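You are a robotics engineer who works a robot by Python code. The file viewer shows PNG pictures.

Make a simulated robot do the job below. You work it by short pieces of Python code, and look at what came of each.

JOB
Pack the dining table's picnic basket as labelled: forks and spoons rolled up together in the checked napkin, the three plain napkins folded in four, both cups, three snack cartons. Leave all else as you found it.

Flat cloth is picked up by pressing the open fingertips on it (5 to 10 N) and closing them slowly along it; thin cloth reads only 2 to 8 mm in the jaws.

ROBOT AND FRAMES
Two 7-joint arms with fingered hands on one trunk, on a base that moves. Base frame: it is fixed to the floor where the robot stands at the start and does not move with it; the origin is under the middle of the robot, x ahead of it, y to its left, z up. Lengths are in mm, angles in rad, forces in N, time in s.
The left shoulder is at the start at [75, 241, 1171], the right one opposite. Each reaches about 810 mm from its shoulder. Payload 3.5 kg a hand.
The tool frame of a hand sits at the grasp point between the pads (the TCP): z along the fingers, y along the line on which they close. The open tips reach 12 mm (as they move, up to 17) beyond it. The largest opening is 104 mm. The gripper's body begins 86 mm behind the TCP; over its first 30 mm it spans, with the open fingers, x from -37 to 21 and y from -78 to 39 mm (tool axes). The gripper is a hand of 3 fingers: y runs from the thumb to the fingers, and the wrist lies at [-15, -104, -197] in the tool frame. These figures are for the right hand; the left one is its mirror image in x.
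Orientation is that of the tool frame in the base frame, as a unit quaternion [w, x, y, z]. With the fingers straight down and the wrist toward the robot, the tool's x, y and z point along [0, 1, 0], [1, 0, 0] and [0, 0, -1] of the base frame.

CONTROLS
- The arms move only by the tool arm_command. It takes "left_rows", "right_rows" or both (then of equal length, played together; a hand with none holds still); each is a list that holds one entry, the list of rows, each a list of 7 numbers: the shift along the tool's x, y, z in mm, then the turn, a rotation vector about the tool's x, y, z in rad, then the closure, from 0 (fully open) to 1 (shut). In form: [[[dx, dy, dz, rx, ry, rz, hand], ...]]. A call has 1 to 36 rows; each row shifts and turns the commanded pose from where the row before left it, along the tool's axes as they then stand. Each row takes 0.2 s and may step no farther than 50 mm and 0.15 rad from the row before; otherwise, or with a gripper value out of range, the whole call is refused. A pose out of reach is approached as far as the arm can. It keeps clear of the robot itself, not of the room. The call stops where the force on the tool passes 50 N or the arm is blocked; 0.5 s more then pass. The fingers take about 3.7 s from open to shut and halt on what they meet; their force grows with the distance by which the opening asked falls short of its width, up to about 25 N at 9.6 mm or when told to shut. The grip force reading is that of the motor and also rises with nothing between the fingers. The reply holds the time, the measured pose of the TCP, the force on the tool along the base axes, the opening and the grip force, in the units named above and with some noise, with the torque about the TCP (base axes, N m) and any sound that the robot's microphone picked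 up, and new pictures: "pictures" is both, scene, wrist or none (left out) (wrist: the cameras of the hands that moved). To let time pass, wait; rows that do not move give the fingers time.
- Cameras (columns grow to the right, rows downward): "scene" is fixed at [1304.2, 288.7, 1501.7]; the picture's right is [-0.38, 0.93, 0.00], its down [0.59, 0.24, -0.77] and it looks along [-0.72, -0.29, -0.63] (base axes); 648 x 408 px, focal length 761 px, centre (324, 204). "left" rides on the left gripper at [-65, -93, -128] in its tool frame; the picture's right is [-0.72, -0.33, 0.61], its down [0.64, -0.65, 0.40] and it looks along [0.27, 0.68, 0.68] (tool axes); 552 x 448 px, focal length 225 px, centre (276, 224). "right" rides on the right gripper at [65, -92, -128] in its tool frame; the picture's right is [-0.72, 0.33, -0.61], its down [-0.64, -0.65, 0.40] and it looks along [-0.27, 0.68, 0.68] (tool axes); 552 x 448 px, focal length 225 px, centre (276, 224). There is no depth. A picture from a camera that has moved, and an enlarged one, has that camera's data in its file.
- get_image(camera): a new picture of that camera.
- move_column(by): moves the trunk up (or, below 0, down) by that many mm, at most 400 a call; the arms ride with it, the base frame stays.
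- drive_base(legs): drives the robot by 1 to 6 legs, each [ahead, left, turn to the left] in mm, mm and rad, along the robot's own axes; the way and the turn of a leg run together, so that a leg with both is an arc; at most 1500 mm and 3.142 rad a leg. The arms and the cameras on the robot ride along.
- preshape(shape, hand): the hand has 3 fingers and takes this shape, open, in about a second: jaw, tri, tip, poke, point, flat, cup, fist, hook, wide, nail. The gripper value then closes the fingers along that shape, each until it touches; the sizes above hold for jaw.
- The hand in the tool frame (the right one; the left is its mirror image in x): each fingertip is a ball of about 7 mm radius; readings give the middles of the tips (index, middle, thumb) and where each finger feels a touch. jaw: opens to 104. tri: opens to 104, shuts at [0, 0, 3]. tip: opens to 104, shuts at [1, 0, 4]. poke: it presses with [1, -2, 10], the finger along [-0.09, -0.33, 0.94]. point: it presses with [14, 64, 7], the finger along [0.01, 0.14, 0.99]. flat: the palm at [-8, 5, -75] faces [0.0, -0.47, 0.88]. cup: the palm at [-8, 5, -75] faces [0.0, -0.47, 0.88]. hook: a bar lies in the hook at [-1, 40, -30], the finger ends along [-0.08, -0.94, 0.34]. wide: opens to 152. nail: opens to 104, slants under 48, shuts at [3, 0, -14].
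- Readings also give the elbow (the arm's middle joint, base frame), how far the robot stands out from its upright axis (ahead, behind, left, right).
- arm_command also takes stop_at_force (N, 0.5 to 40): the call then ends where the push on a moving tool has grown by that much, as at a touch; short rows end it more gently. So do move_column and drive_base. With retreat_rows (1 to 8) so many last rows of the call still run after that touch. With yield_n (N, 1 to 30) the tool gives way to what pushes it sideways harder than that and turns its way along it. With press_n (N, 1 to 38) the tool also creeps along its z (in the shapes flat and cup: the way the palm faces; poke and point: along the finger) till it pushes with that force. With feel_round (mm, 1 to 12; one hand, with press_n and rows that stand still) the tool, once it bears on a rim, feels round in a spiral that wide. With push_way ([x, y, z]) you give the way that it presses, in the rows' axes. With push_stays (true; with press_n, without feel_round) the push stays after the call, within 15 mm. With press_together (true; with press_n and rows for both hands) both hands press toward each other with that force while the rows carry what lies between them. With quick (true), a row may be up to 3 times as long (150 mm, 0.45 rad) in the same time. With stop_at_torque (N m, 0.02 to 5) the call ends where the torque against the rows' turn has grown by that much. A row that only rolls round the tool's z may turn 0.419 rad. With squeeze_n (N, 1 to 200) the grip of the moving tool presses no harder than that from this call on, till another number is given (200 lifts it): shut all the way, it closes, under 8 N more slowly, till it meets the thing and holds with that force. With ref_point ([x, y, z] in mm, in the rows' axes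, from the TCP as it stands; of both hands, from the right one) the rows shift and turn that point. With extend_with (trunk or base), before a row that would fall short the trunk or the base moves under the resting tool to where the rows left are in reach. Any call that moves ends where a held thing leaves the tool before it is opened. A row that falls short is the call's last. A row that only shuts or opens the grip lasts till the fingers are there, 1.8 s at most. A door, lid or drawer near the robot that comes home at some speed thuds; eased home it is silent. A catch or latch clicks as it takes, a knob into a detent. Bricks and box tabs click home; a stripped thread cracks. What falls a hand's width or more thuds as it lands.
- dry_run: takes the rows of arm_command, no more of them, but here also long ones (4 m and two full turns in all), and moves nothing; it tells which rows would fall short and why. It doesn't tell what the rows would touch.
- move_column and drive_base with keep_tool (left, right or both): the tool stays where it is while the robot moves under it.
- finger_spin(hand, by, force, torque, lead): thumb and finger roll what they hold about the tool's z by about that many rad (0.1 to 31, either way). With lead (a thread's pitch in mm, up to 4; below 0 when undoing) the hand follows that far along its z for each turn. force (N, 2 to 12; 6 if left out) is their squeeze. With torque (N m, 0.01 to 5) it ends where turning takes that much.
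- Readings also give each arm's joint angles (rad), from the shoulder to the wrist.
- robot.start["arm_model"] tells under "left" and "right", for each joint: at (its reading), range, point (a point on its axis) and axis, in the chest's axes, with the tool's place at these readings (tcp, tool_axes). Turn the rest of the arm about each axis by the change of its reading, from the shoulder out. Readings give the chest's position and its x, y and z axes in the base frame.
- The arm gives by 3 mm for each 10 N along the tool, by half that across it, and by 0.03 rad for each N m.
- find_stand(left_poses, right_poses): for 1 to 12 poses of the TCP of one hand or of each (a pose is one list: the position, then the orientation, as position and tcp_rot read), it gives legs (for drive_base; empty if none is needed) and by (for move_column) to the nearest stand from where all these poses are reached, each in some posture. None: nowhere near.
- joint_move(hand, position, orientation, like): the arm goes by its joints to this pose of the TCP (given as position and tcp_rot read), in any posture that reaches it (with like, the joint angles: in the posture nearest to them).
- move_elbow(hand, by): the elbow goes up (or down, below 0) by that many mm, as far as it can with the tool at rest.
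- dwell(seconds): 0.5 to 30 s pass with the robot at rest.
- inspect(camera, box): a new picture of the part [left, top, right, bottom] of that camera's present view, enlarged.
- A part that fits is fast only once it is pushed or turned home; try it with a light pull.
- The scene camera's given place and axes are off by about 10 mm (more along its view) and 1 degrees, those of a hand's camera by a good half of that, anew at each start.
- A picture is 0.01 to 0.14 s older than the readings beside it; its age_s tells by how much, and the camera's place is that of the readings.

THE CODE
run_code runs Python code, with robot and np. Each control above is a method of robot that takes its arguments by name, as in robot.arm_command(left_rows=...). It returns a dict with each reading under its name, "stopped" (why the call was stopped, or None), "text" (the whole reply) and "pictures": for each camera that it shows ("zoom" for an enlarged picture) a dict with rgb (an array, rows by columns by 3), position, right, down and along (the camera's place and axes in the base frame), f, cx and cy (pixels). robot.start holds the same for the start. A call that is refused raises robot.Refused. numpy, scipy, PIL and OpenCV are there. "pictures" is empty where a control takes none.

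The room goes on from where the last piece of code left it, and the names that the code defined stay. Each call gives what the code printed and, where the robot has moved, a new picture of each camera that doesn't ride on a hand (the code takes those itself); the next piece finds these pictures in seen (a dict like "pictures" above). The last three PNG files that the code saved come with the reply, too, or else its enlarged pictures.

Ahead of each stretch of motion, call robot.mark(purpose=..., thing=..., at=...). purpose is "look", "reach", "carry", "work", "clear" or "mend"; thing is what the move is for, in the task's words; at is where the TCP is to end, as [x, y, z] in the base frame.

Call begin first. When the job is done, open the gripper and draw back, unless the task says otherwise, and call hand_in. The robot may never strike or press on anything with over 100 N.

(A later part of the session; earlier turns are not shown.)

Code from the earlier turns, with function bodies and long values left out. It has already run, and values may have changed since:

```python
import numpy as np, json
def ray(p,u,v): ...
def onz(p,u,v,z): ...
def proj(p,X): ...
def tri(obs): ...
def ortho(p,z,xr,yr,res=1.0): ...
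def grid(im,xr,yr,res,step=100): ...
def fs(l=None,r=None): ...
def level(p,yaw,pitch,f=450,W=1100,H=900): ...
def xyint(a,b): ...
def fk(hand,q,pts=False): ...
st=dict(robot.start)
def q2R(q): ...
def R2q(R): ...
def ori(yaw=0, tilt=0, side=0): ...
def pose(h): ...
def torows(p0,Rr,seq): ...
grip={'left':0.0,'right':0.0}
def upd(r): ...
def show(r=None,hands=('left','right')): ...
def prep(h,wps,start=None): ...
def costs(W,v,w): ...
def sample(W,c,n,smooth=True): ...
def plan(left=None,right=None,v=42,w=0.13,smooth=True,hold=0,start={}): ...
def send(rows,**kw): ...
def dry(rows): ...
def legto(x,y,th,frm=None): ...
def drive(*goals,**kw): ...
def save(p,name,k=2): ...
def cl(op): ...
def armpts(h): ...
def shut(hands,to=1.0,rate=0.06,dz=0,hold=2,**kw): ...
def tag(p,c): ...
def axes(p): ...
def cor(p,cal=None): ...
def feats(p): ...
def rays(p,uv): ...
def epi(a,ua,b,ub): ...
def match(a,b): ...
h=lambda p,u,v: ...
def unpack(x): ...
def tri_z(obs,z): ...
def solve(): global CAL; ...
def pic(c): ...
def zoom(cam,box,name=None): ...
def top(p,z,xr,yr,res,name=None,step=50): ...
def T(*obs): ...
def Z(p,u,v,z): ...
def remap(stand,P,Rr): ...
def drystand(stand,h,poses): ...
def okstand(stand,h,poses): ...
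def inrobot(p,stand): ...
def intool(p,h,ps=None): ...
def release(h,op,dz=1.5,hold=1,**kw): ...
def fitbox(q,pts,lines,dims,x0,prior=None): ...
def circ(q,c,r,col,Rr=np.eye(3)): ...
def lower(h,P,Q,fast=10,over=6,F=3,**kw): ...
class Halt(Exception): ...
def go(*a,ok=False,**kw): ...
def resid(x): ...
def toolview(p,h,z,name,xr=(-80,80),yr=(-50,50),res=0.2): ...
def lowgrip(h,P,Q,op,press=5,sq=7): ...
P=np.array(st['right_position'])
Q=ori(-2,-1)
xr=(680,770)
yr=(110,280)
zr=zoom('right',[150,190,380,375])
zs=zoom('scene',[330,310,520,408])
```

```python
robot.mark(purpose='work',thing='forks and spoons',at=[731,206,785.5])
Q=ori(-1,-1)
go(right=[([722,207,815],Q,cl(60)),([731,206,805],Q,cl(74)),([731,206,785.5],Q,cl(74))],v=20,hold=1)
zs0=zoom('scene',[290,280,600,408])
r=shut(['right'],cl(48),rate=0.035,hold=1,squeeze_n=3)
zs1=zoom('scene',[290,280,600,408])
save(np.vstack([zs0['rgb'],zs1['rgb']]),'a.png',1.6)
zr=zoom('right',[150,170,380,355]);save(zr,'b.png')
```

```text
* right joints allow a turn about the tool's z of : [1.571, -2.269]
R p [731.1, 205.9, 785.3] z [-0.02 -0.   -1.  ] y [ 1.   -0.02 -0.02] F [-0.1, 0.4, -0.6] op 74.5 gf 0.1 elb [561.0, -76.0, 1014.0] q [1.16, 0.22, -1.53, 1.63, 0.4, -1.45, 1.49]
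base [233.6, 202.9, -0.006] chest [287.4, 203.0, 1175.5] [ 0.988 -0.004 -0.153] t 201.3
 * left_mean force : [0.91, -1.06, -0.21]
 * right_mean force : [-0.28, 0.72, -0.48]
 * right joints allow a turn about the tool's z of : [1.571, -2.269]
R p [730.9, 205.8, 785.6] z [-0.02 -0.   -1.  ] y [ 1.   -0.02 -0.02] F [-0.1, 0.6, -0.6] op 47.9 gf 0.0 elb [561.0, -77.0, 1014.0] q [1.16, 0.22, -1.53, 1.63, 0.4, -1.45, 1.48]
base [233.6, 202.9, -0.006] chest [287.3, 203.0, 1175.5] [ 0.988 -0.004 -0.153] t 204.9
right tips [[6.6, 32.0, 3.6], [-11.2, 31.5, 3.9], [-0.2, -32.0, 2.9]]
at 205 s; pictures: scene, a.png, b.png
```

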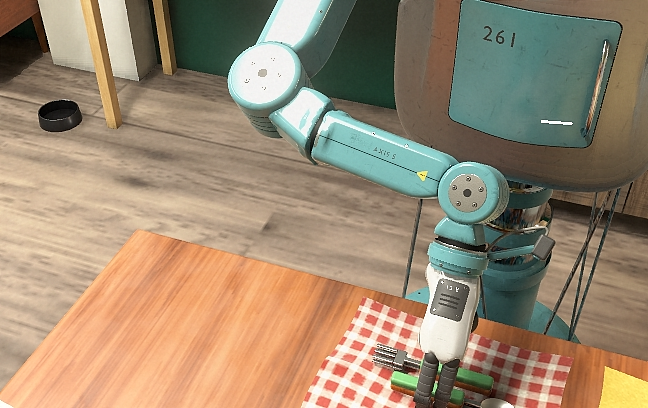

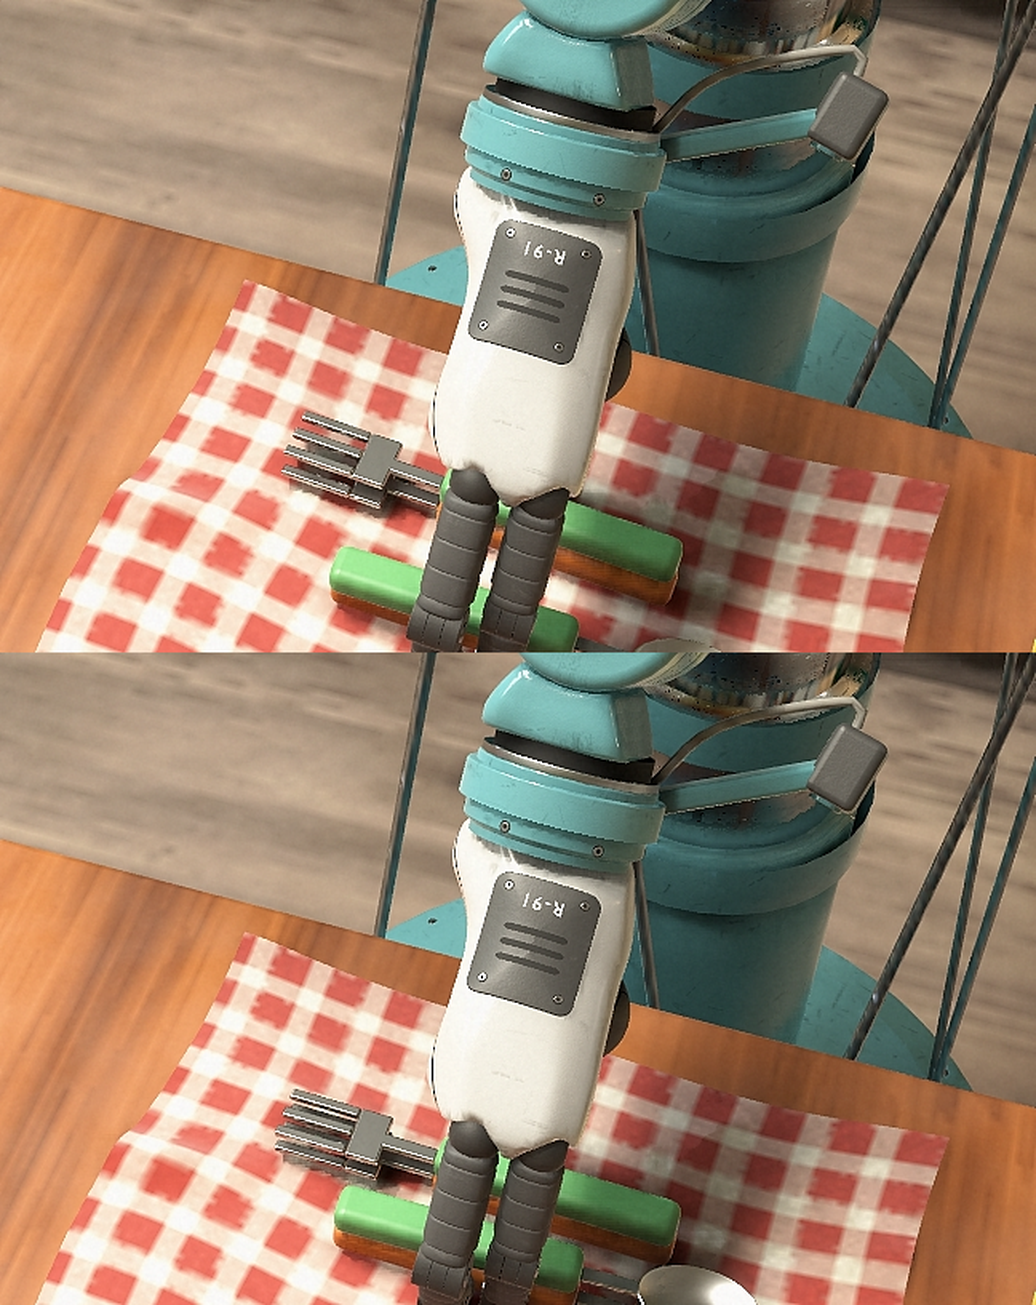

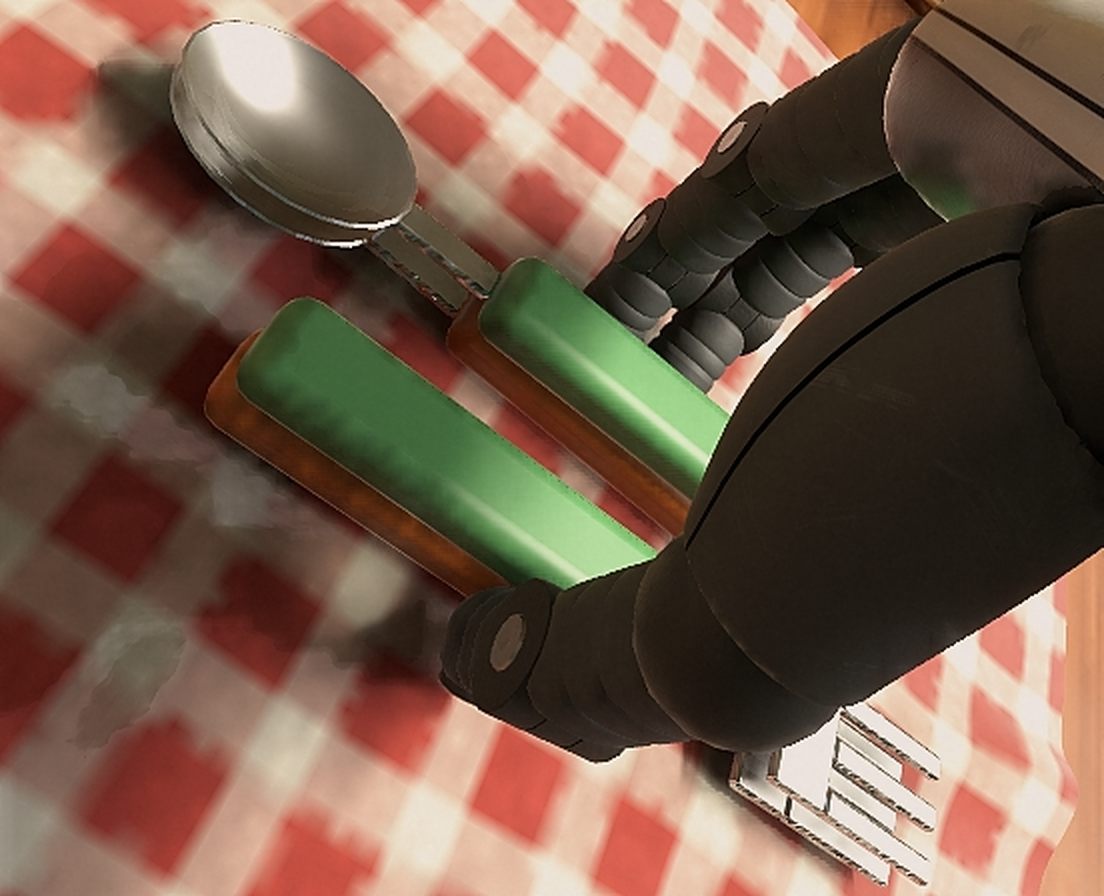

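```python
r=shut(['right'],cl(29),rate=0.04,hold=1,squeeze_n=3)
zr0=zoom('right',[150,170,380,355])
release('right',46,dz=0)
go(right=[([731,206,825],Q)],v=18)
zr=zoom('right',[150,190,380,375]);save(np.hstack([zr0['rgb'],zr['rgb']]),'b.png',1.3)
zs=zoom('scene',[330,310,520,408]);save(zs,'a.png')
```

```text
* left_mean force : [0.87, -1.06, -0.21]
 * right_mean force : [-0.28, 0.72, -0.33]
 * right_touch : [[5.3, 16.1, 4.5], [-11.9, 16.9, 4.0], [0.4, -16.9, 4.5]]
 * right joints allow a turn about the tool's z of : [1.571, -2.269]
R p [731.0, 205.9, 785.9] z [-0.02  0.   -1.  ] y [ 1.   -0.02 -0.02] F [0.1, 0.6, 0.2] op 32.3 gf 3.1 elb [561.0, -77.0, 1014.0] q [1.17, 0.22, -1.53, 1.63, 0.4, -1.45, 1.48]
base [233.6, 202.9, -0.006] chest [287.3, 203.0, 1175.5] [ 0.988 -0.004 -0.153] t 207.3
right tips [[5.4, 22.0, 4.2], [-10.8, 24.3, 3.8], [0.1, -23.6, 4.1]]
 * left_mean force : [0.85, -1.09, -0.19]
 * right_mean force : [-0.29, 0.71, -0.27]
 * right joints allow a turn about the tool's z of : [1.571, -2.269]
R p [731.0, 205.8, 785.5] z [-0.02 -0.   -1.  ] y [ 1.   -0.02 -0.02] F [-0.4, 0.5, -0.6] op 44.2 gf 0.0 elb [561.0, -77.0, 1014.0] q [1.16, 0.22, -1.53, 1.63, 0.4, -1.45, 1.48]
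base [233.6, 202.9, -0.006] chest [287.4, 203.0, 1175.5] [ 0.988 -0.004 -0.153] t 208.7
 * right joints allow a turn about the tool's z of : [1.745, -2.443]
R p [731.1, 206.3, 824.7] z [-0.02  0.   -1.  ] y [ 1.   -0.02 -0.02] F [0.4, 0.0, -0.7] op 44.2 gf 0.0 elb [569.0, -80.0, 1027.0] q [1.21, 0.23, -1.48, 1.71, 0.45, -1.54, 1.46]
base [233.6, 202.9, -0.006] chest [287.3, 203.0, 1175.5] [ 0.988 -0.004 -0.153] t 210.0
at 210 s; pictures: scene, b.png, a.png
```

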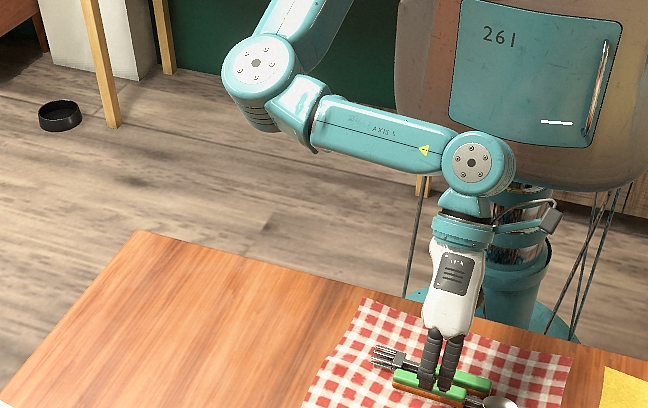

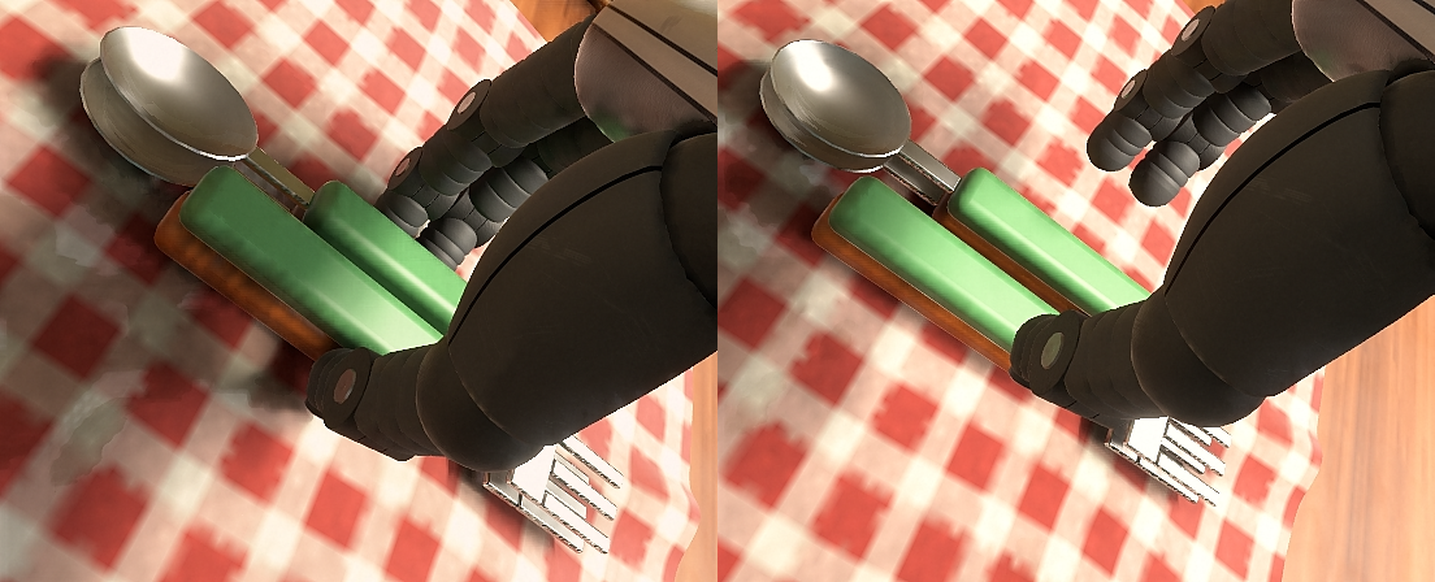

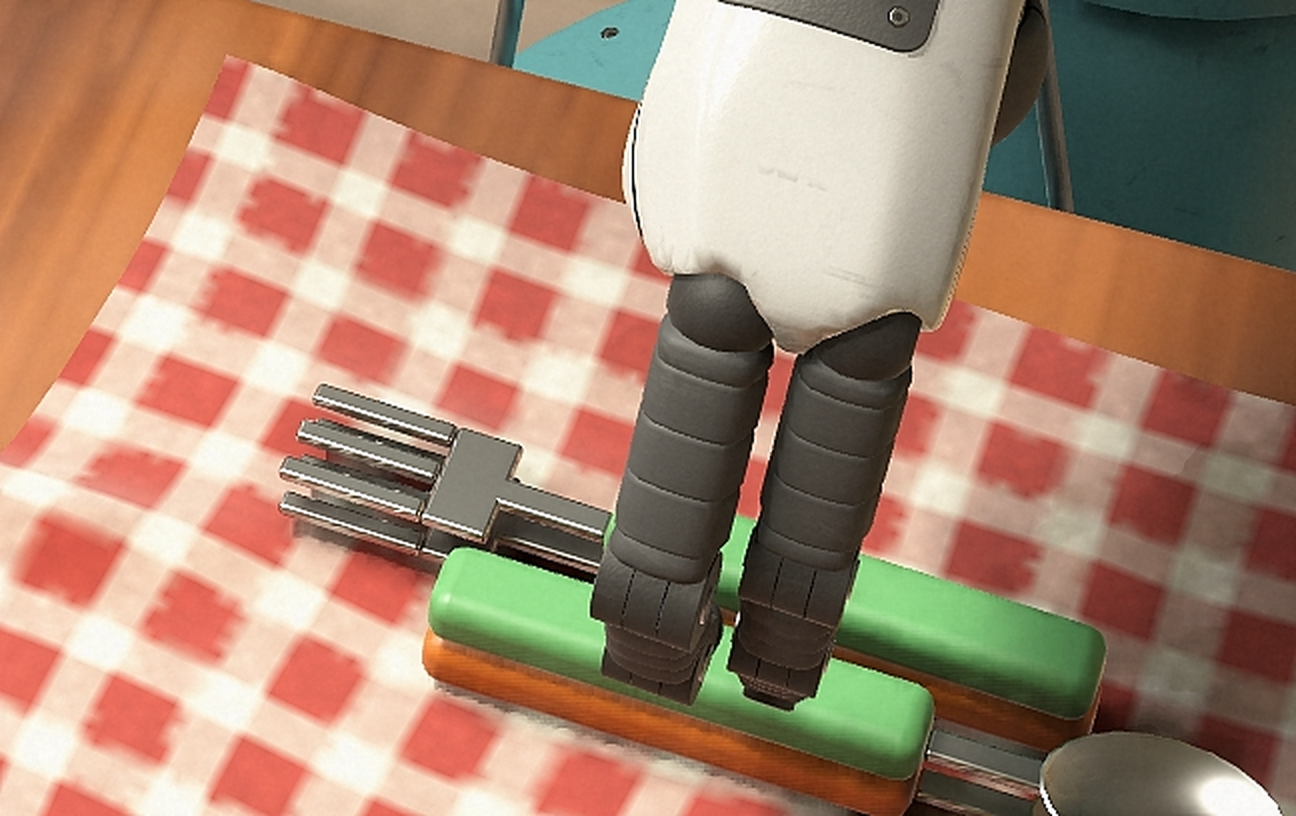

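```python
robot.mark(purpose='reach',thing='yellow napkin',at=[650,400,783])
Q=ori(0,-1)
wl=[([640,305,880],Q,cl(34))];wr=[([715,185,865],Q,cl(40)),([640,105,880],Q,cl(34))]
print(dry(plan(left=wl,right=wr)))
go(left=wl,right=wr)
r=drive((240,497,0))
L40,R40=pic('left'),pic('right')
xr=(580,960);yr=(320,680)
save(np.hstack([top(L40,771,xr,yr,0.55,step=20),top(R40,771,xr,yr,0.55,step=20)]),'a.png',1)
```

```text
every row is in reach
 * left joints allow a turn about the tool's z of : [1.222, -1.222]
 * right joints allow a turn about the tool's z of : [1.222, -4.538]
L p [639.5, 304.4, 879.9] z [-0.02  0.   -1.  ] y [ 1.   -0.   -0.02] F [0.9, -0.5, -0.1] op 35.0 gf 0.1 elb [576.0, 585.0, 1160.0] q [1.72, 0.58, -1.95, 2.35, 0.68, -1.5, 1.92]
R p [640.6, 105.0, 880.2] z [-0.01  0.   -1.  ] y [ 1.    0.   -0.01] F [0.2, 0.4, -0.7] op 34.0 gf 0.0 elb [535.0, -188.0, 1044.0] q [1.2, 0.61, -1.43, 2.34, 0.5, -1.75, 1.54]
base [233.6, 202.9, -0.006] chest [287.3, 202.9, 1175.7] [ 0.988 -0.004 -0.153] t 211.8
L p [644.1, 598.3, 880.2] z [-0.02  0.   -1.  ] y [ 1.    0.01 -0.02] F [0.8, -0.8, -0.4] op 35.0 gf 0.0 elb [578.0, 878.0, 1160.0] q [1.72, 0.58, -1.95, 2.35, 0.68, -1.49, 1.92]
R p [646.4, 398.0, 880.2] z [-0.02  0.   -1.  ] y [ 1.    0.01 -0.02] F [0.5, 0.6, 0.0] op 34.0 gf 0.2 elb [544.0, 104.0, 1044.0] q [1.2, 0.61, -1.43, 2.34, 0.5, -1.75, 1.54]
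base [237.3, 492.5, 0.007] chest [292.5, 493.7, 1175.7] [ 0.988  0.003 -0.153] t 214.1
at 214 s; pictures: scene, a.png
```

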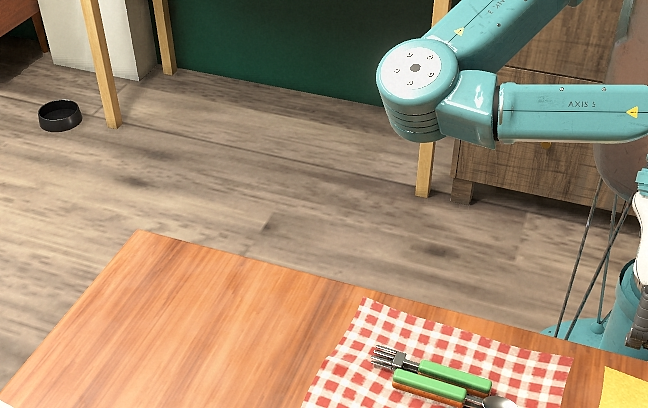

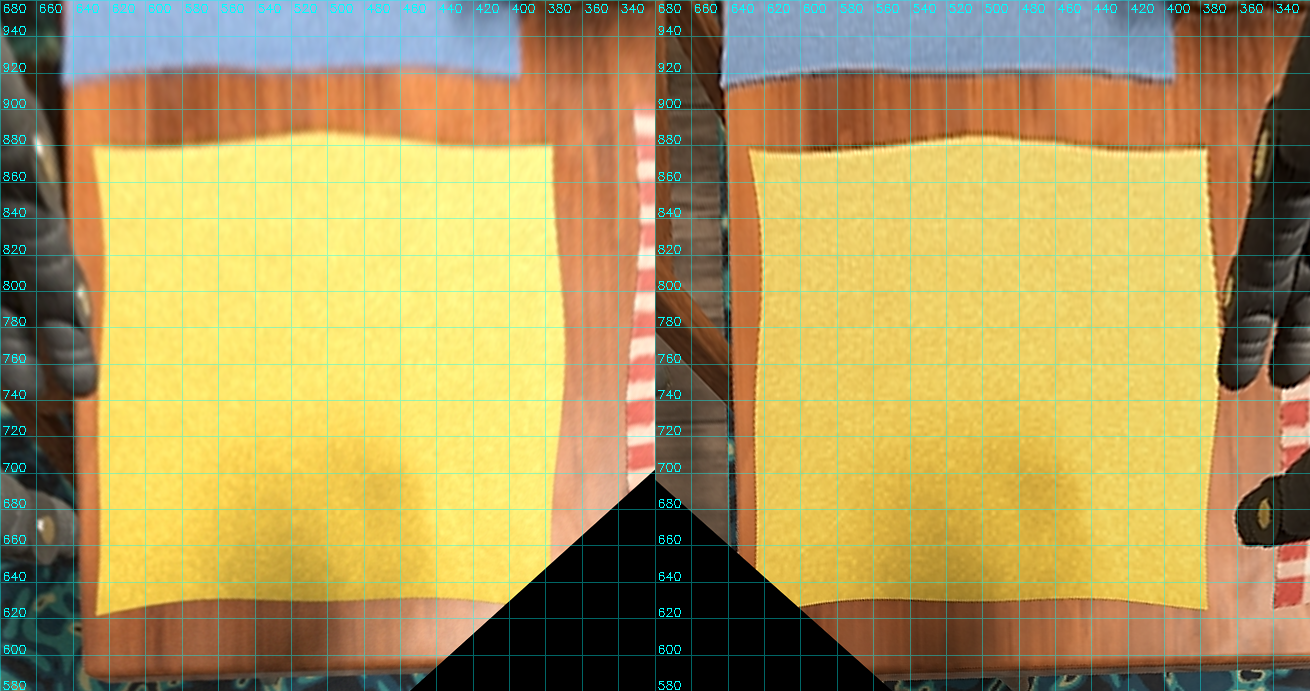

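```python
Q=ori(0,-1.5)
go(left=[([657,600,800],Q,cl(33)),([657,600,787],Q,cl(33))],right=[([658.5,403,800],Q,cl(33)),([658.5,403,787],Q,cl(33))],v=30)
def pinch(hands,op,press=7,sq=15,rate=0.05,pre=4):
    n=int(np.ceil((1-cl(op))/rate))
    rows=[[0,0,0,0,0,0,cl(op)]]*pre+[[0,0,0,0,0,0,cl(op)+(1-cl(op))*(i+1)/n] for i in range(n)]+[[0,0,0,0,0,0,1.0]]*2
    r=send({h:rows for h in hands},press_n=press,squeeze_n=sq);show(r,hands)
    for h in hands: print(h,'tips',st[h+'_fingertips'])
    return r
r=pinch(['left','right'],33)
zl=zoom('left',[200,190,400,352]);zr=zoom('right',[152,190,352,352])
save(np.hstack([zl['rgb'],zr['rgb']]),'a.png',1.3)
```

```text
* left joints allow a turn about the tool's z of : [1.222, -1.571]
 * right joints allow a turn about the tool's z of : [1.571, -1.222]
L p [656.9, 600.1, 786.8] z [-0.03  0.   -1.  ] y [ 1.   -0.   -0.03] F [0.3, -0.4, 0.1] op 35.0 gf 0.0 elb [575.0, 868.0, 1106.0] q [1.52, 0.54, -2.07, 2.13, 0.45, -1.34, 1.93]
R p [658.2, 403.2, 787.0] z [-0.02 -0.   -1.  ] y [ 1.   -0.   -0.02] F [0.0, 0.0, 0.0] op 34.0 gf 0.0 elb [525.0, 112.0, 1009.0] q [1.06, 0.58, -1.56, 2.11, 0.29, -1.54, 1.55]
base [237.3, 493.0, 0.007] chest [292.3, 493.9, 1176.2] [ 0.988  0.003 -0.152] t 215.8
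STOPPED: stopped in row 5 (right hand): the held thing left the tool; the commanded pose is now the measured one
 * left_mean force : [0.99, 0.01, 4.88]
 * right_mean force : [0.2, -0.6, 3.76]
 * left joints allow a turn about the tool's z of : [1.222, -1.571]
 * right joints allow a turn about the tool's z of : [1.571, -1.222]
 * stopped in row 5 (right hand) : the held thing left the tool; the commanded pose is now the measured one
L p [657.0, 600.0, 781.8] z [-0.02 -0.   -1.  ] y [ 1.   -0.   -0.02] F [0.7, -0.9, 0.0] op 23.5 gf 12.5 elb [574.0, 868.0, 1101.0] q [1.51, 0.54, -2.07, 2.12, 0.42, -1.34, 1.93]
R p [658.1, 404.4, 782.9] z [-0.01  0.   -1.  ] y [ 1.    0.   -0.01] F [-1.6, 0.2, 6.9] op 26.9 gf 0.2 elb [523.0, 112.0, 1006.0] q [1.05, 0.58, -1.56, 2.1, 0.27, -1.52, 1.55]
base [237.3, 493.0, 0.007] chest [291.8, 494.0, 1176.2] [ 0.988  0.003 -0.152] t 217.8
left tips [[-6.3, 13.1, 2.1], [11.4, 16.7, 1.9], [-1.0, -6.8, -1.3]]
right tips [[6.1, 23.4, 4.5], [-10.6, 20.7, 4.1], [0.0, -22.6, 3.5]]
at 218 s; pictures: scene, a.png
```

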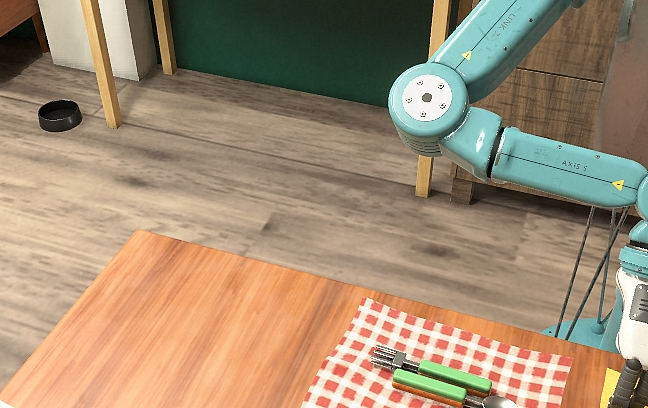

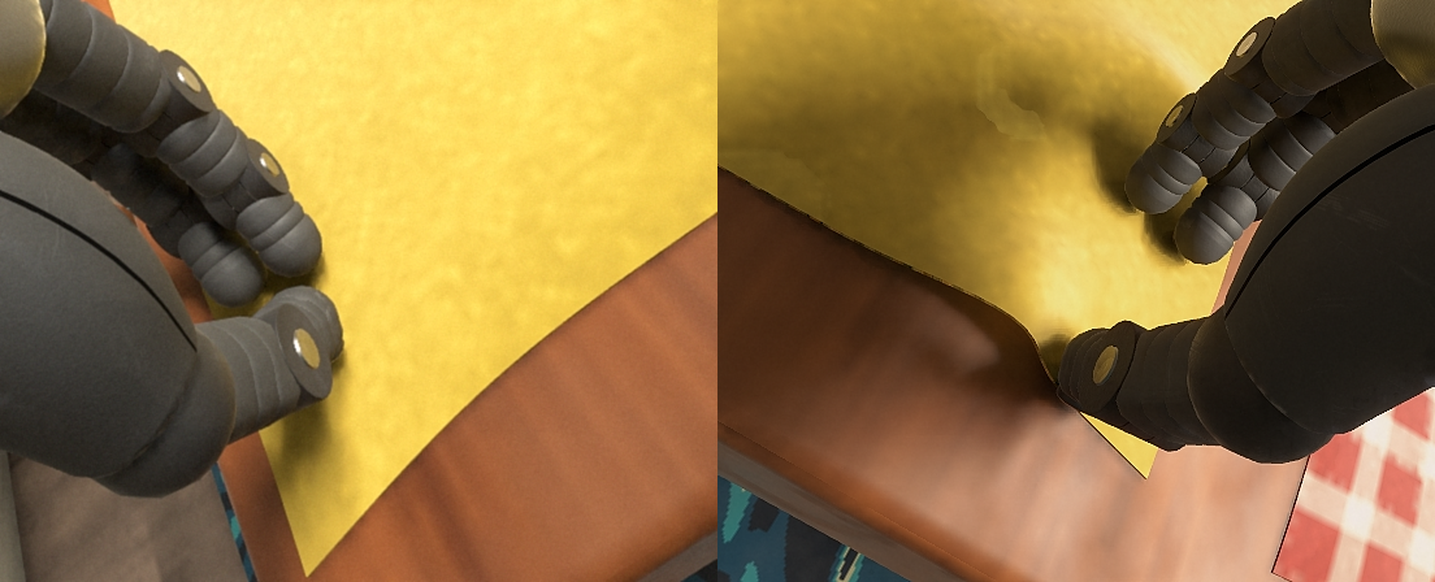

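```python
grip['left']=cl(28.3);grip['right']=cl(27)
rows=[[0,0,0,0,0,0,1.0]]*3
r=send({'right':rows},press_n=7,squeeze_n=7);show(r);print(st['right_fingertips'],st['left_fingertips'])
zl=zoom('left',[200,190,400,352]);zr=zoom('right',[152,190,352,352])
save(np.hstack([zl['rgb'],zr['rgb']]),'a.png',1.3)
```

```text
* left_mean force : [1.15, -0.76, 2.33]
 * right_mean force : [0.88, -0.2, 6.8]
 * right joints allow a turn about the tool's z of : [1.571, -1.222]
L p [657.4, 599.9, 782.8] z [-0.02  0.   -1.  ] y [ 1.   -0.   -0.02] F [1.3, -0.3, 2.3] op 28.6 gf 0.1 elb [574.0, 868.0, 1101.0] q [1.51, 0.54, -2.07, 2.12, 0.42, -1.35, 1.93]
R p [659.7, 404.2, 782.9] z [-0.01  0.   -1.  ] y [ 1.    0.   -0.01] F [0.9, 0.0, 7.5] op 0.0 gf 7.0 elb [523.0, 113.0, 1007.0] q [1.05, 0.58, -1.56, 2.1, 0.27, -1.52, 1.55]
base [237.3, 493.0, 0.007] chest [291.9, 494.0, 1176.3] [ 0.988  0.003 -0.152] t 220.5
[[7.0, 3.8, 4.9], [-11.6, 5.6, 4.5], [0.7, -9.9, 4.4]] [[-6.2, 20.3, 4.4], [11.7, 21.0, 4.4], [-0.2, -22.1, 2.9]]
at 221 s; pictures: scene, a.png
```

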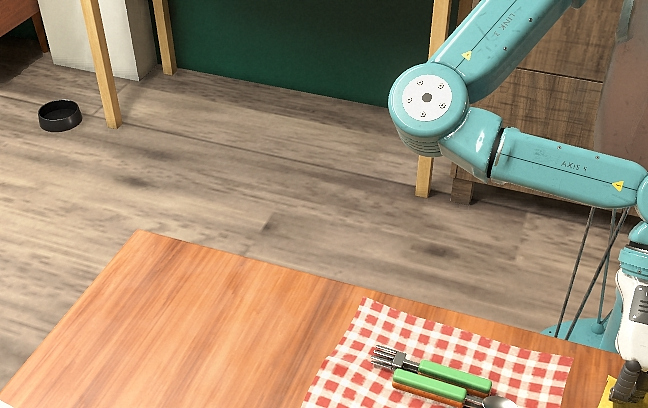

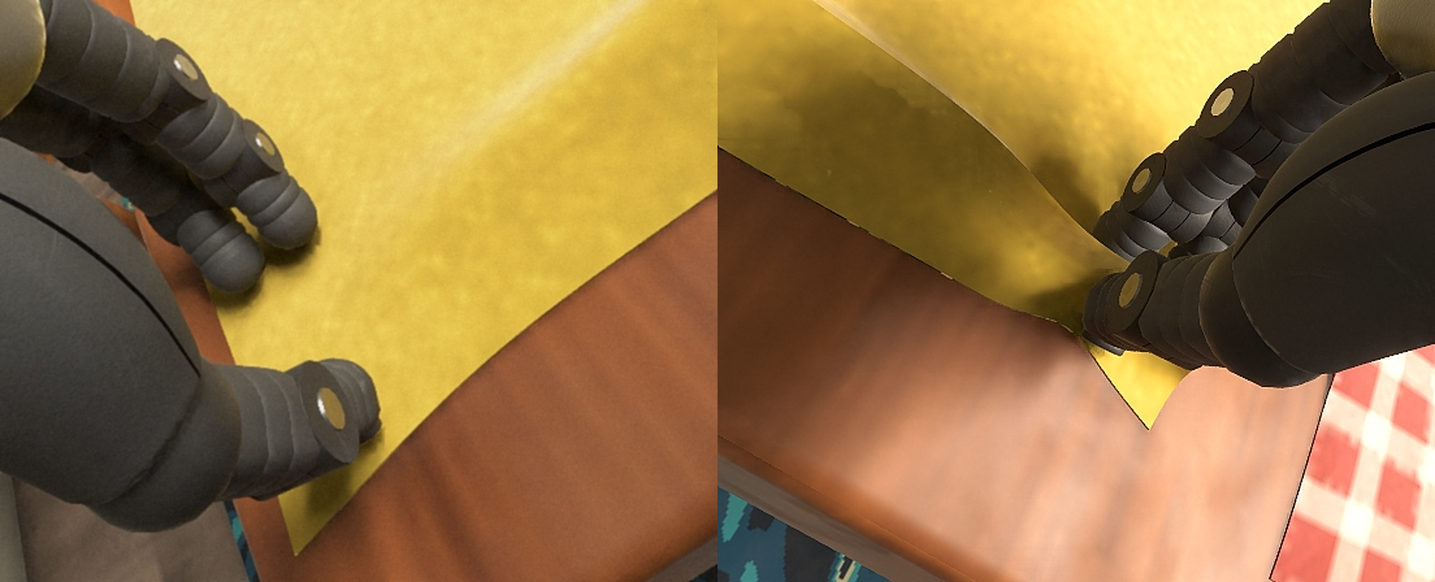

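```python
def pinch(hands,press=7,sq=7,pre=3,post=3):
    r=send({h:[[0,0,0,0,0,0,grip[h]]]*pre+[[0,0,0,0,0,0,1.0]]*post for h in hands},press_n=press,squeeze_n=sq);show(r,hands)
    for h in hands: print(h,'tips',st[h+'_fingertips'])
    return r
def closeups(name='a.png',k=1.3,wide=0):
    w=wide
    zl=zoom('left',[200-w,190-w,400+w,352+w*0.6]);zr=zoom('right',[152-w,190-w,352+w,352+w*0.6])
    save(np.hstack([zl['rgb'],zr['rgb']]),name,k);return zl,zr
r=pinch(['left'])
closeups();
```

```text
* left_mean force : [1.46, -0.66, 6.54]
 * left_touch : [None, None, [-3.5, -13.7, 12.4]]
 * right_mean force : [0.96, -0.09, 7.18]
 * left joints allow a turn about the tool's z of : [1.222, -1.571]
L p [658.0, 599.2, 782.7] z [-0.02 -0.   -1.  ] y [ 1.   -0.   -0.02] F [-0.1, -0.1, 9.6] op 0.0 gf 6.4 elb [574.0, 868.0, 1101.0] q [1.5, 0.54, -2.06, 2.12, 0.42, -1.34, 1.93]
base [237.3, 493.0, 0.007] chest [291.5, 493.9, 1176.3] [ 0.988  0.004 -0.152] t 223.7
left tips [[-6.4, 5.2, 4.6], [11.2, 3.5, 4.4], [0.6, -9.0, 4.6]]
at 224 s; pictures: scene, a.png
```

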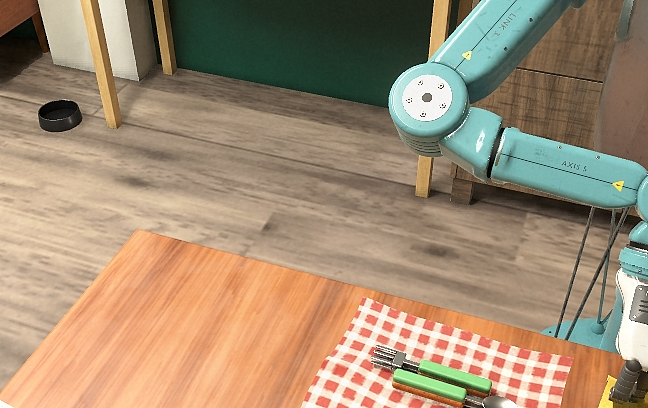

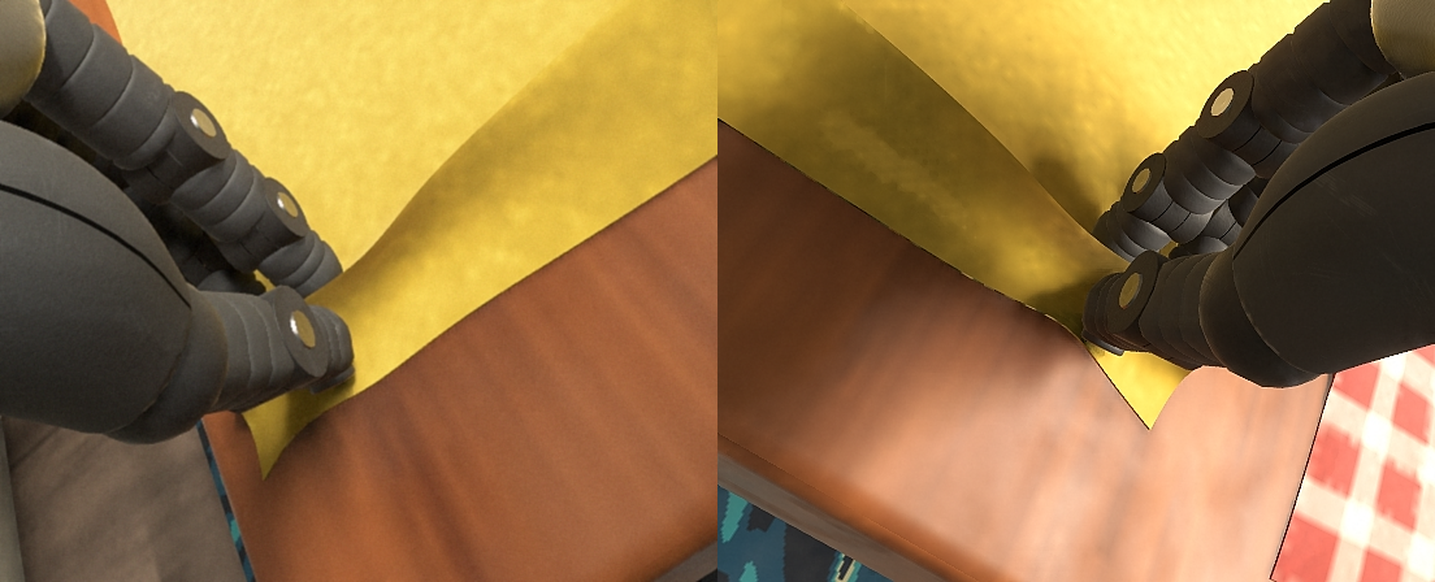

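```python
robot.mark(purpose='work',thing='yellow napkin',at=[822,403,795])
def both(wps,yl,yr,**kw):
    return go(left=[([x,yl,z],ori(0,t)) for x,z,t in wps],right=[([x,yr,z],ori(0,t)) for x,z,t in wps],**kw)
r=both([(662,812,-3),(690,842,-10),(735,856,-20)],599.5,404,v=16,squeeze_n=12)
print(st['left_fingertips'],st['right_fingertips'])
L41,R41=pic('left'),pic('right')
save(np.hstack([L41['rgb'],R41['rgb']]),'a.png',1.4)
closeups('b.png');
```

```text
* left joints allow a turn about the tool's z of : [2.094, -1.745]
 * right joints allow a turn about the tool's z of : [1.745, -2.094]
L p [734.6, 600.3, 852.4] z [-0.35 -0.   -0.94] y [ 0.94 -0.   -0.35] F [-0.6, 0.1, 0.1] op 0.0 gf 11.8 elb [588.0, 856.0, 1159.0] q [1.7, 0.5, -1.87, 1.72, 1.21, -1.18, 1.33]
R p [734.5, 402.6, 852.4] z [-0.35 -0.   -0.94] y [ 0.94 -0.   -0.35] F [-0.7, 0.0, 0.2] op 0.0 gf 12.2 elb [571.0, 142.0, 1060.0] q [1.29, 0.47, -1.32, 1.7, 0.92, -1.54, 1.16]
base [237.3, 493.0, 0.007] chest [292.4, 493.8, 1176.3] [ 0.988  0.003 -0.152] t 226.0
[[-8.0, 5.4, 5.2], [11.3, 5.1, 3.9], [-1.5, -8.2, 4.2]] [[9.1, 3.0, 4.0], [-11.7, 2.2, 4.6], [0.3, -8.0, 3.2]]
at 226 s; pictures: scene, a.png, b.png
```

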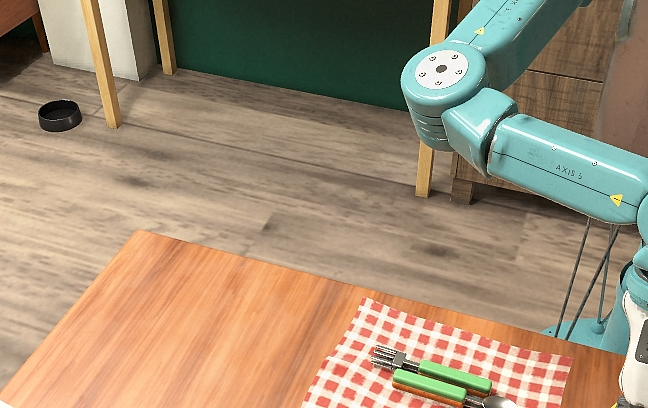

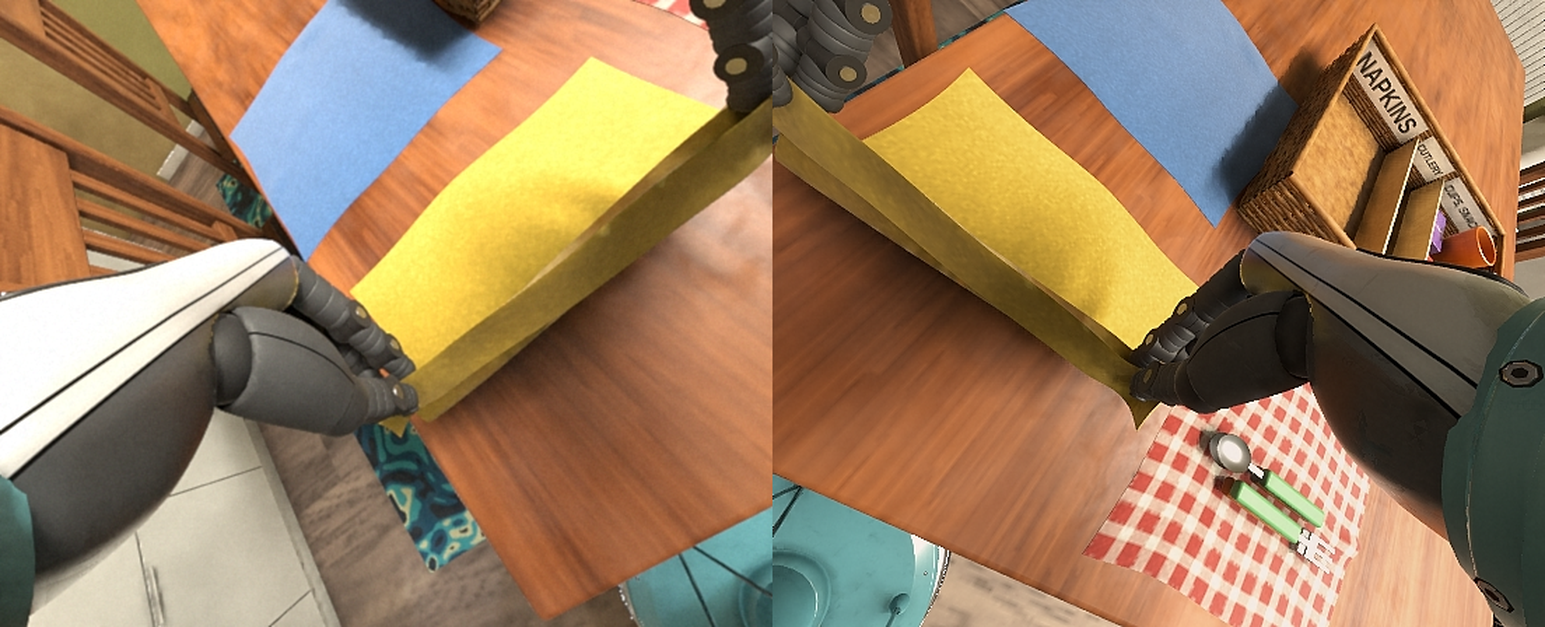

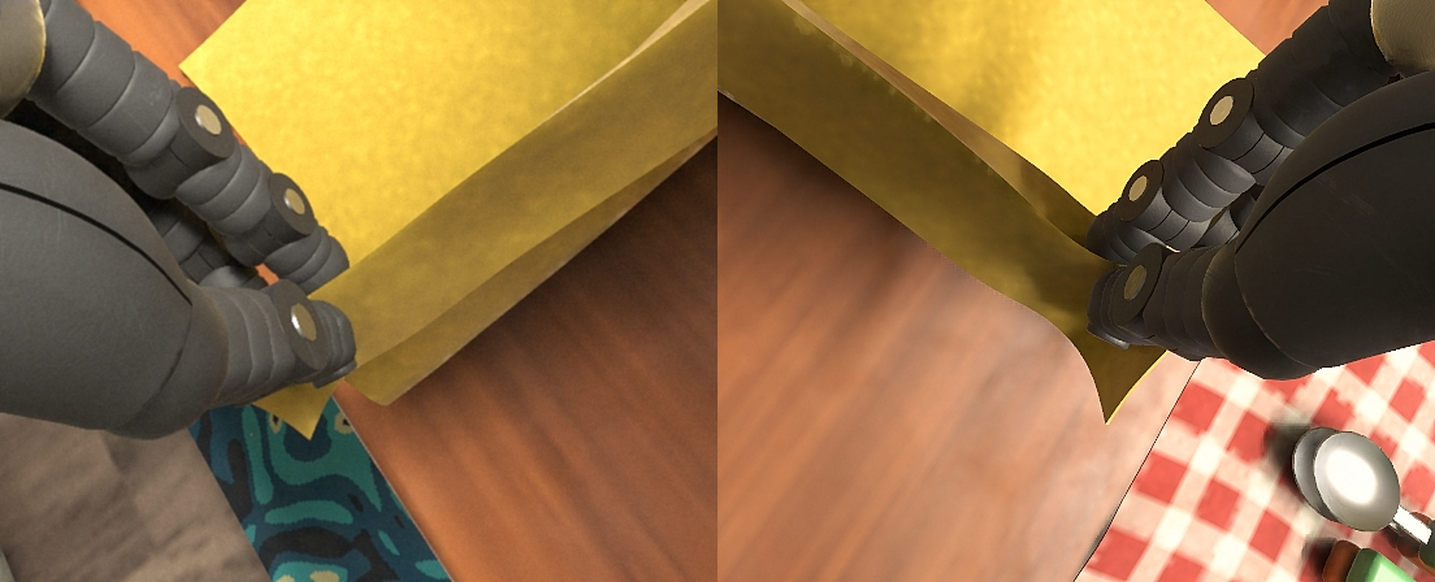

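```python
xr=(680,920);yr=(340,660)
save(np.hstack([top(L41,771,xr,yr,0.5,step=20),top(R41,771,xr,yr,0.5,step=20)]),'a.png',1)
def drybo(wps,yl,yr): return dry(plan(left=[([x,yl,z],ori(0,t)) for x,z,t in wps],right=[([x,yr,z],ori(0,t)) for x,z,t in wps]))
for t in (-45,-55,-65):
    print(t,drybo([(790,835,t*0.7),(825,797,t)],600,403)[:330])
```

```text
-45 left hand would fall short: row 5, 6 (row 5: the arm is stretched; short by 10.0 mm and 0.035 rad; the last pose is in reach with the trunk moved by -150.0 mm; with extend_with the robot looks for a place from which the rows are in reach) | right hand would fall short: row 5, 6 (row 5: the arm is stretched; short by 11.0 mm and 
-55 left hand would fall short: row 5, 6, 7 (row 5: the arm is stretched; short by 9.0 mm and 0.052 rad; the last pose is in reach with the trunk moved by -250.0 mm; with extend_with the robot looks for a place from which the rows are in reach) | right hand would fall short: row 5, 6, 7 (row 5: the arm is stretched; short by 10.0 mm
-65 left hand would fall short: row 6, 7, 8, 9 (row 6: the arm is stretched; short by 11.0 mm and 0.07 rad; the last pose is in reach with the trunk moved by -200.0 mm; with extend_with the robot looks for a place from which the rows are in reach) | right hand would fall short: row 6, 7, 8, 9 (row 6: the arm is stretched; short by 1
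at 226 s; pictures: scene, a.png
```

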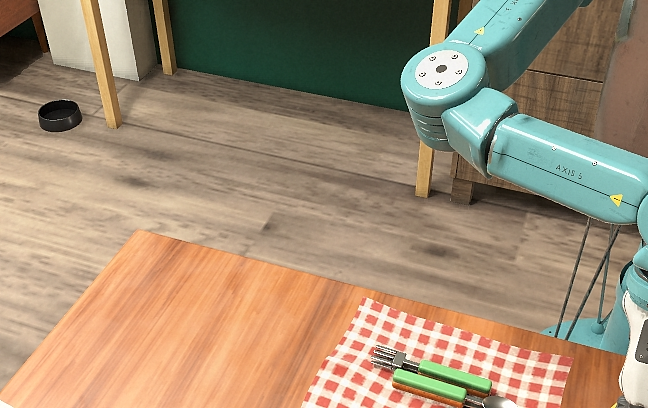

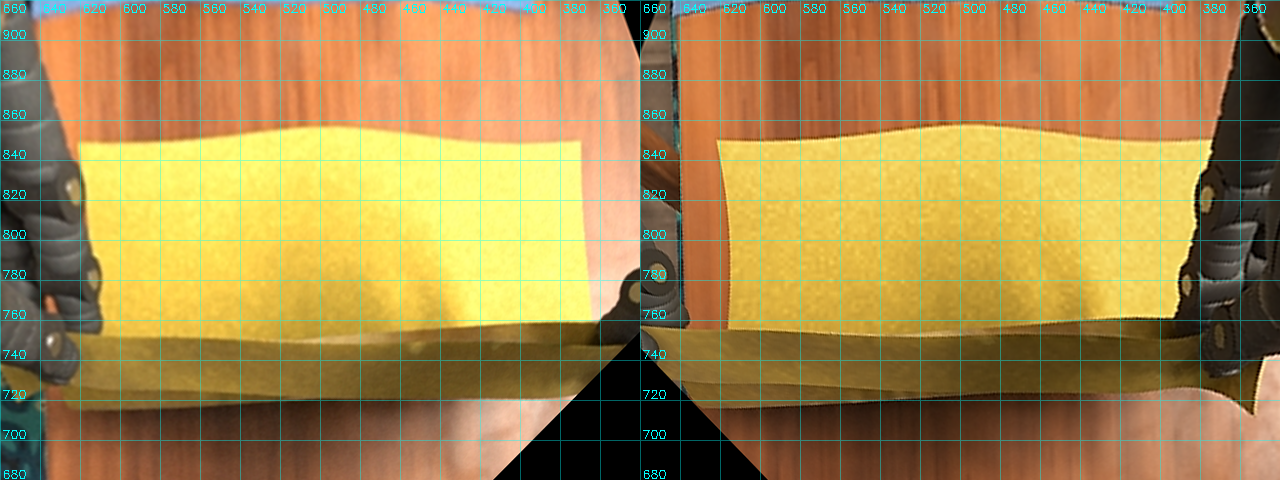

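```python
for x,t in ((812,-45),(812,-40),(815,-35)):
    tt=drybo([(780,838,t*0.75),(x,800,t)],598,401);print(x,t,tt[:100])
    if 'fall short' not in tt: break
r=both([(780,838,t*0.75),(x,800,t)],598,401,v=14,w=0.08)
L42,R42=pic('left'),pic('right')
save(np.hstack([L42['rgb'],R42['rgb']]),'a.png',1.4)
closeups('b.png',wide=30);
```

```text
812 -45 left hand would fall short: row 5, 6 (row 5: the arm is stretched; short by 4.0 mm and 0.017 rad; th
812 -40 every row is in reach
 * left joints allow a turn about the tool's z of : [0.175, 0.0]
 * right joints allow a turn about the tool's z of : [0.0, -0.175]
L p [811.8, 598.2, 799.7] z [-0.64  0.   -0.77] y [ 0.77 -0.   -0.64] F [-2.6, 1.0, 1.4] op 0.0 gf 12.1 elb [601.0, 695.0, 1095.0] q [1.48, -0.04, -1.74, 0.36, 1.65, -1.33, 0.41]
R p [811.7, 401.7, 800.2] z [-0.64 -0.   -0.77] y [ 0.77  0.   -0.64] F [-0.6, -0.8, 1.5] op 0.0 gf 11.8 elb [599.0, 307.0, 1088.0] q [1.41, -0.08, -1.32, 0.31, 1.23, -1.4, 0.39]
base [237.3, 493.0, 0.007] chest [292.3, 494.0, 1176.3] [ 0.988  0.003 -0.152] t 228.5
at 229 s; pictures: scene, a.png, b.png
```

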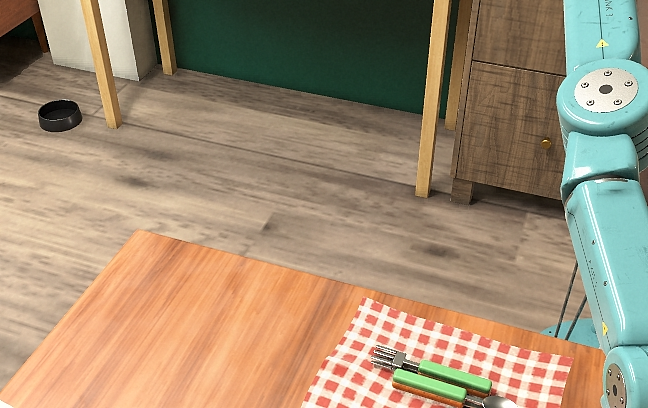

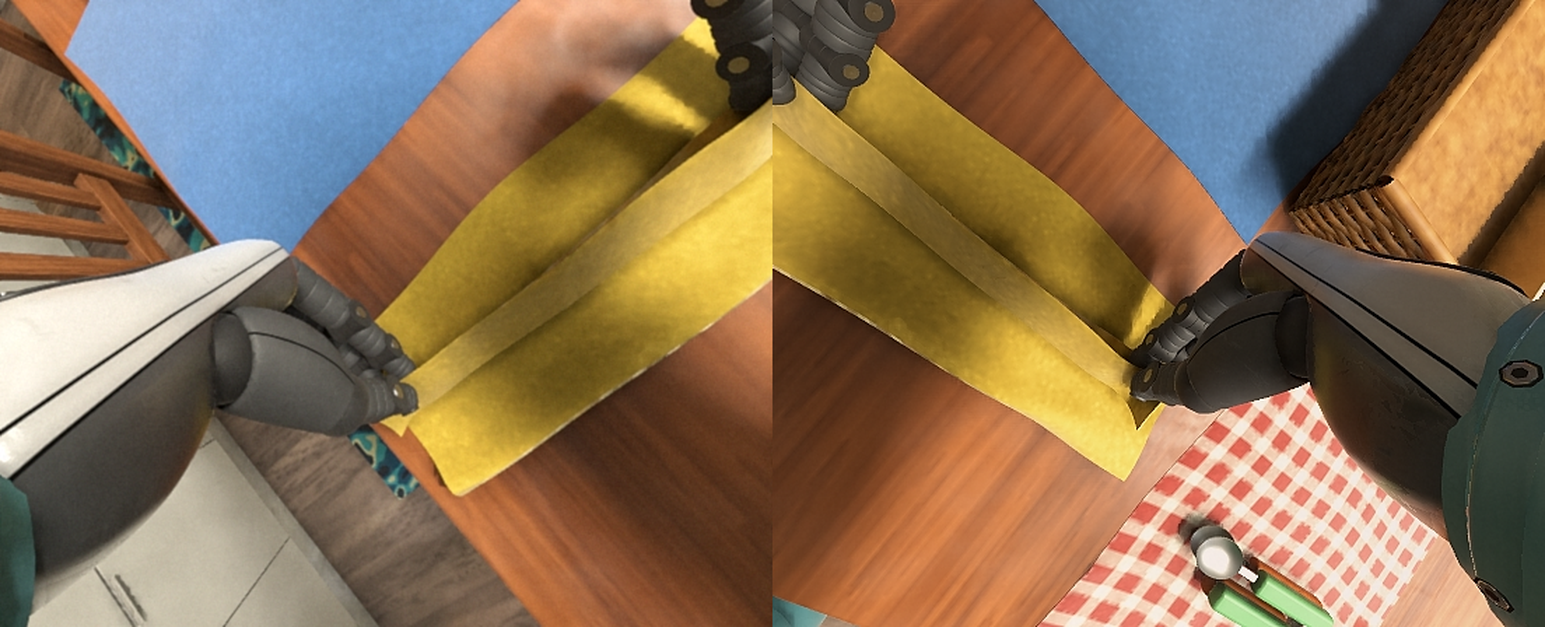

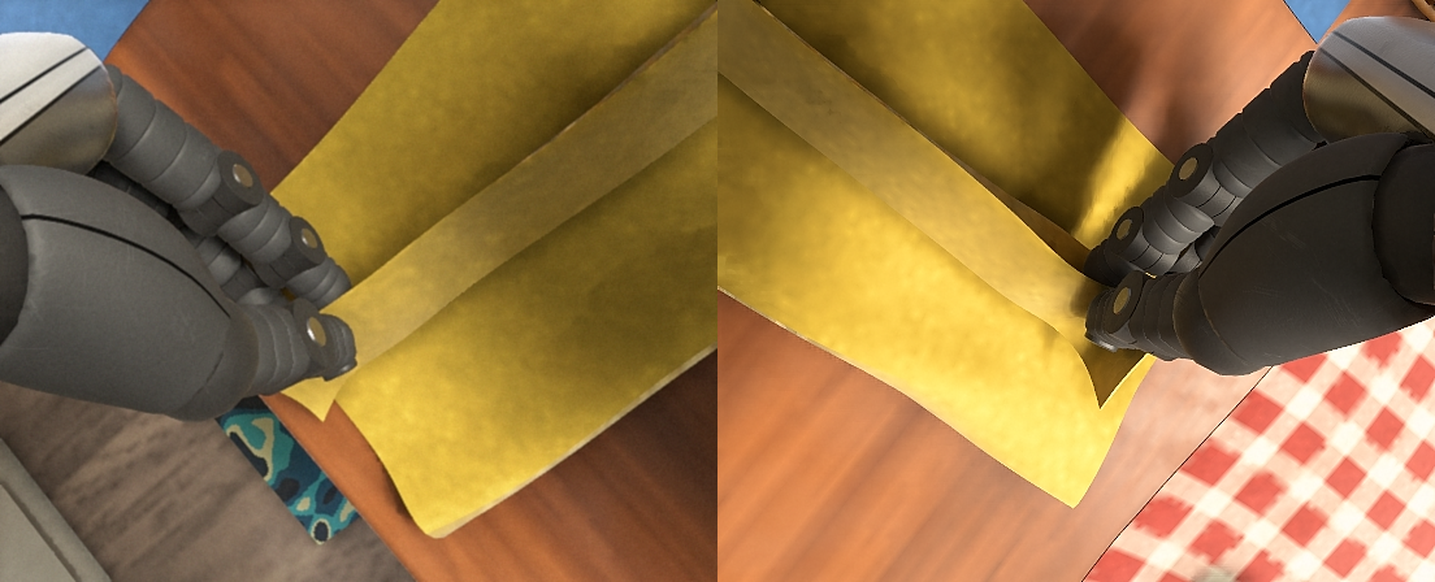

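```python
xr=(680,920);yr=(340,660)
save(np.vstack([np.hstack([top(L42,z,xr,yr,0.5,step=20),top(R42,z,xr,yr,0.5,step=20)]) for z in (772,800)]),'a.png',1)
```

```text
at 229 s; pictures: a.png
```

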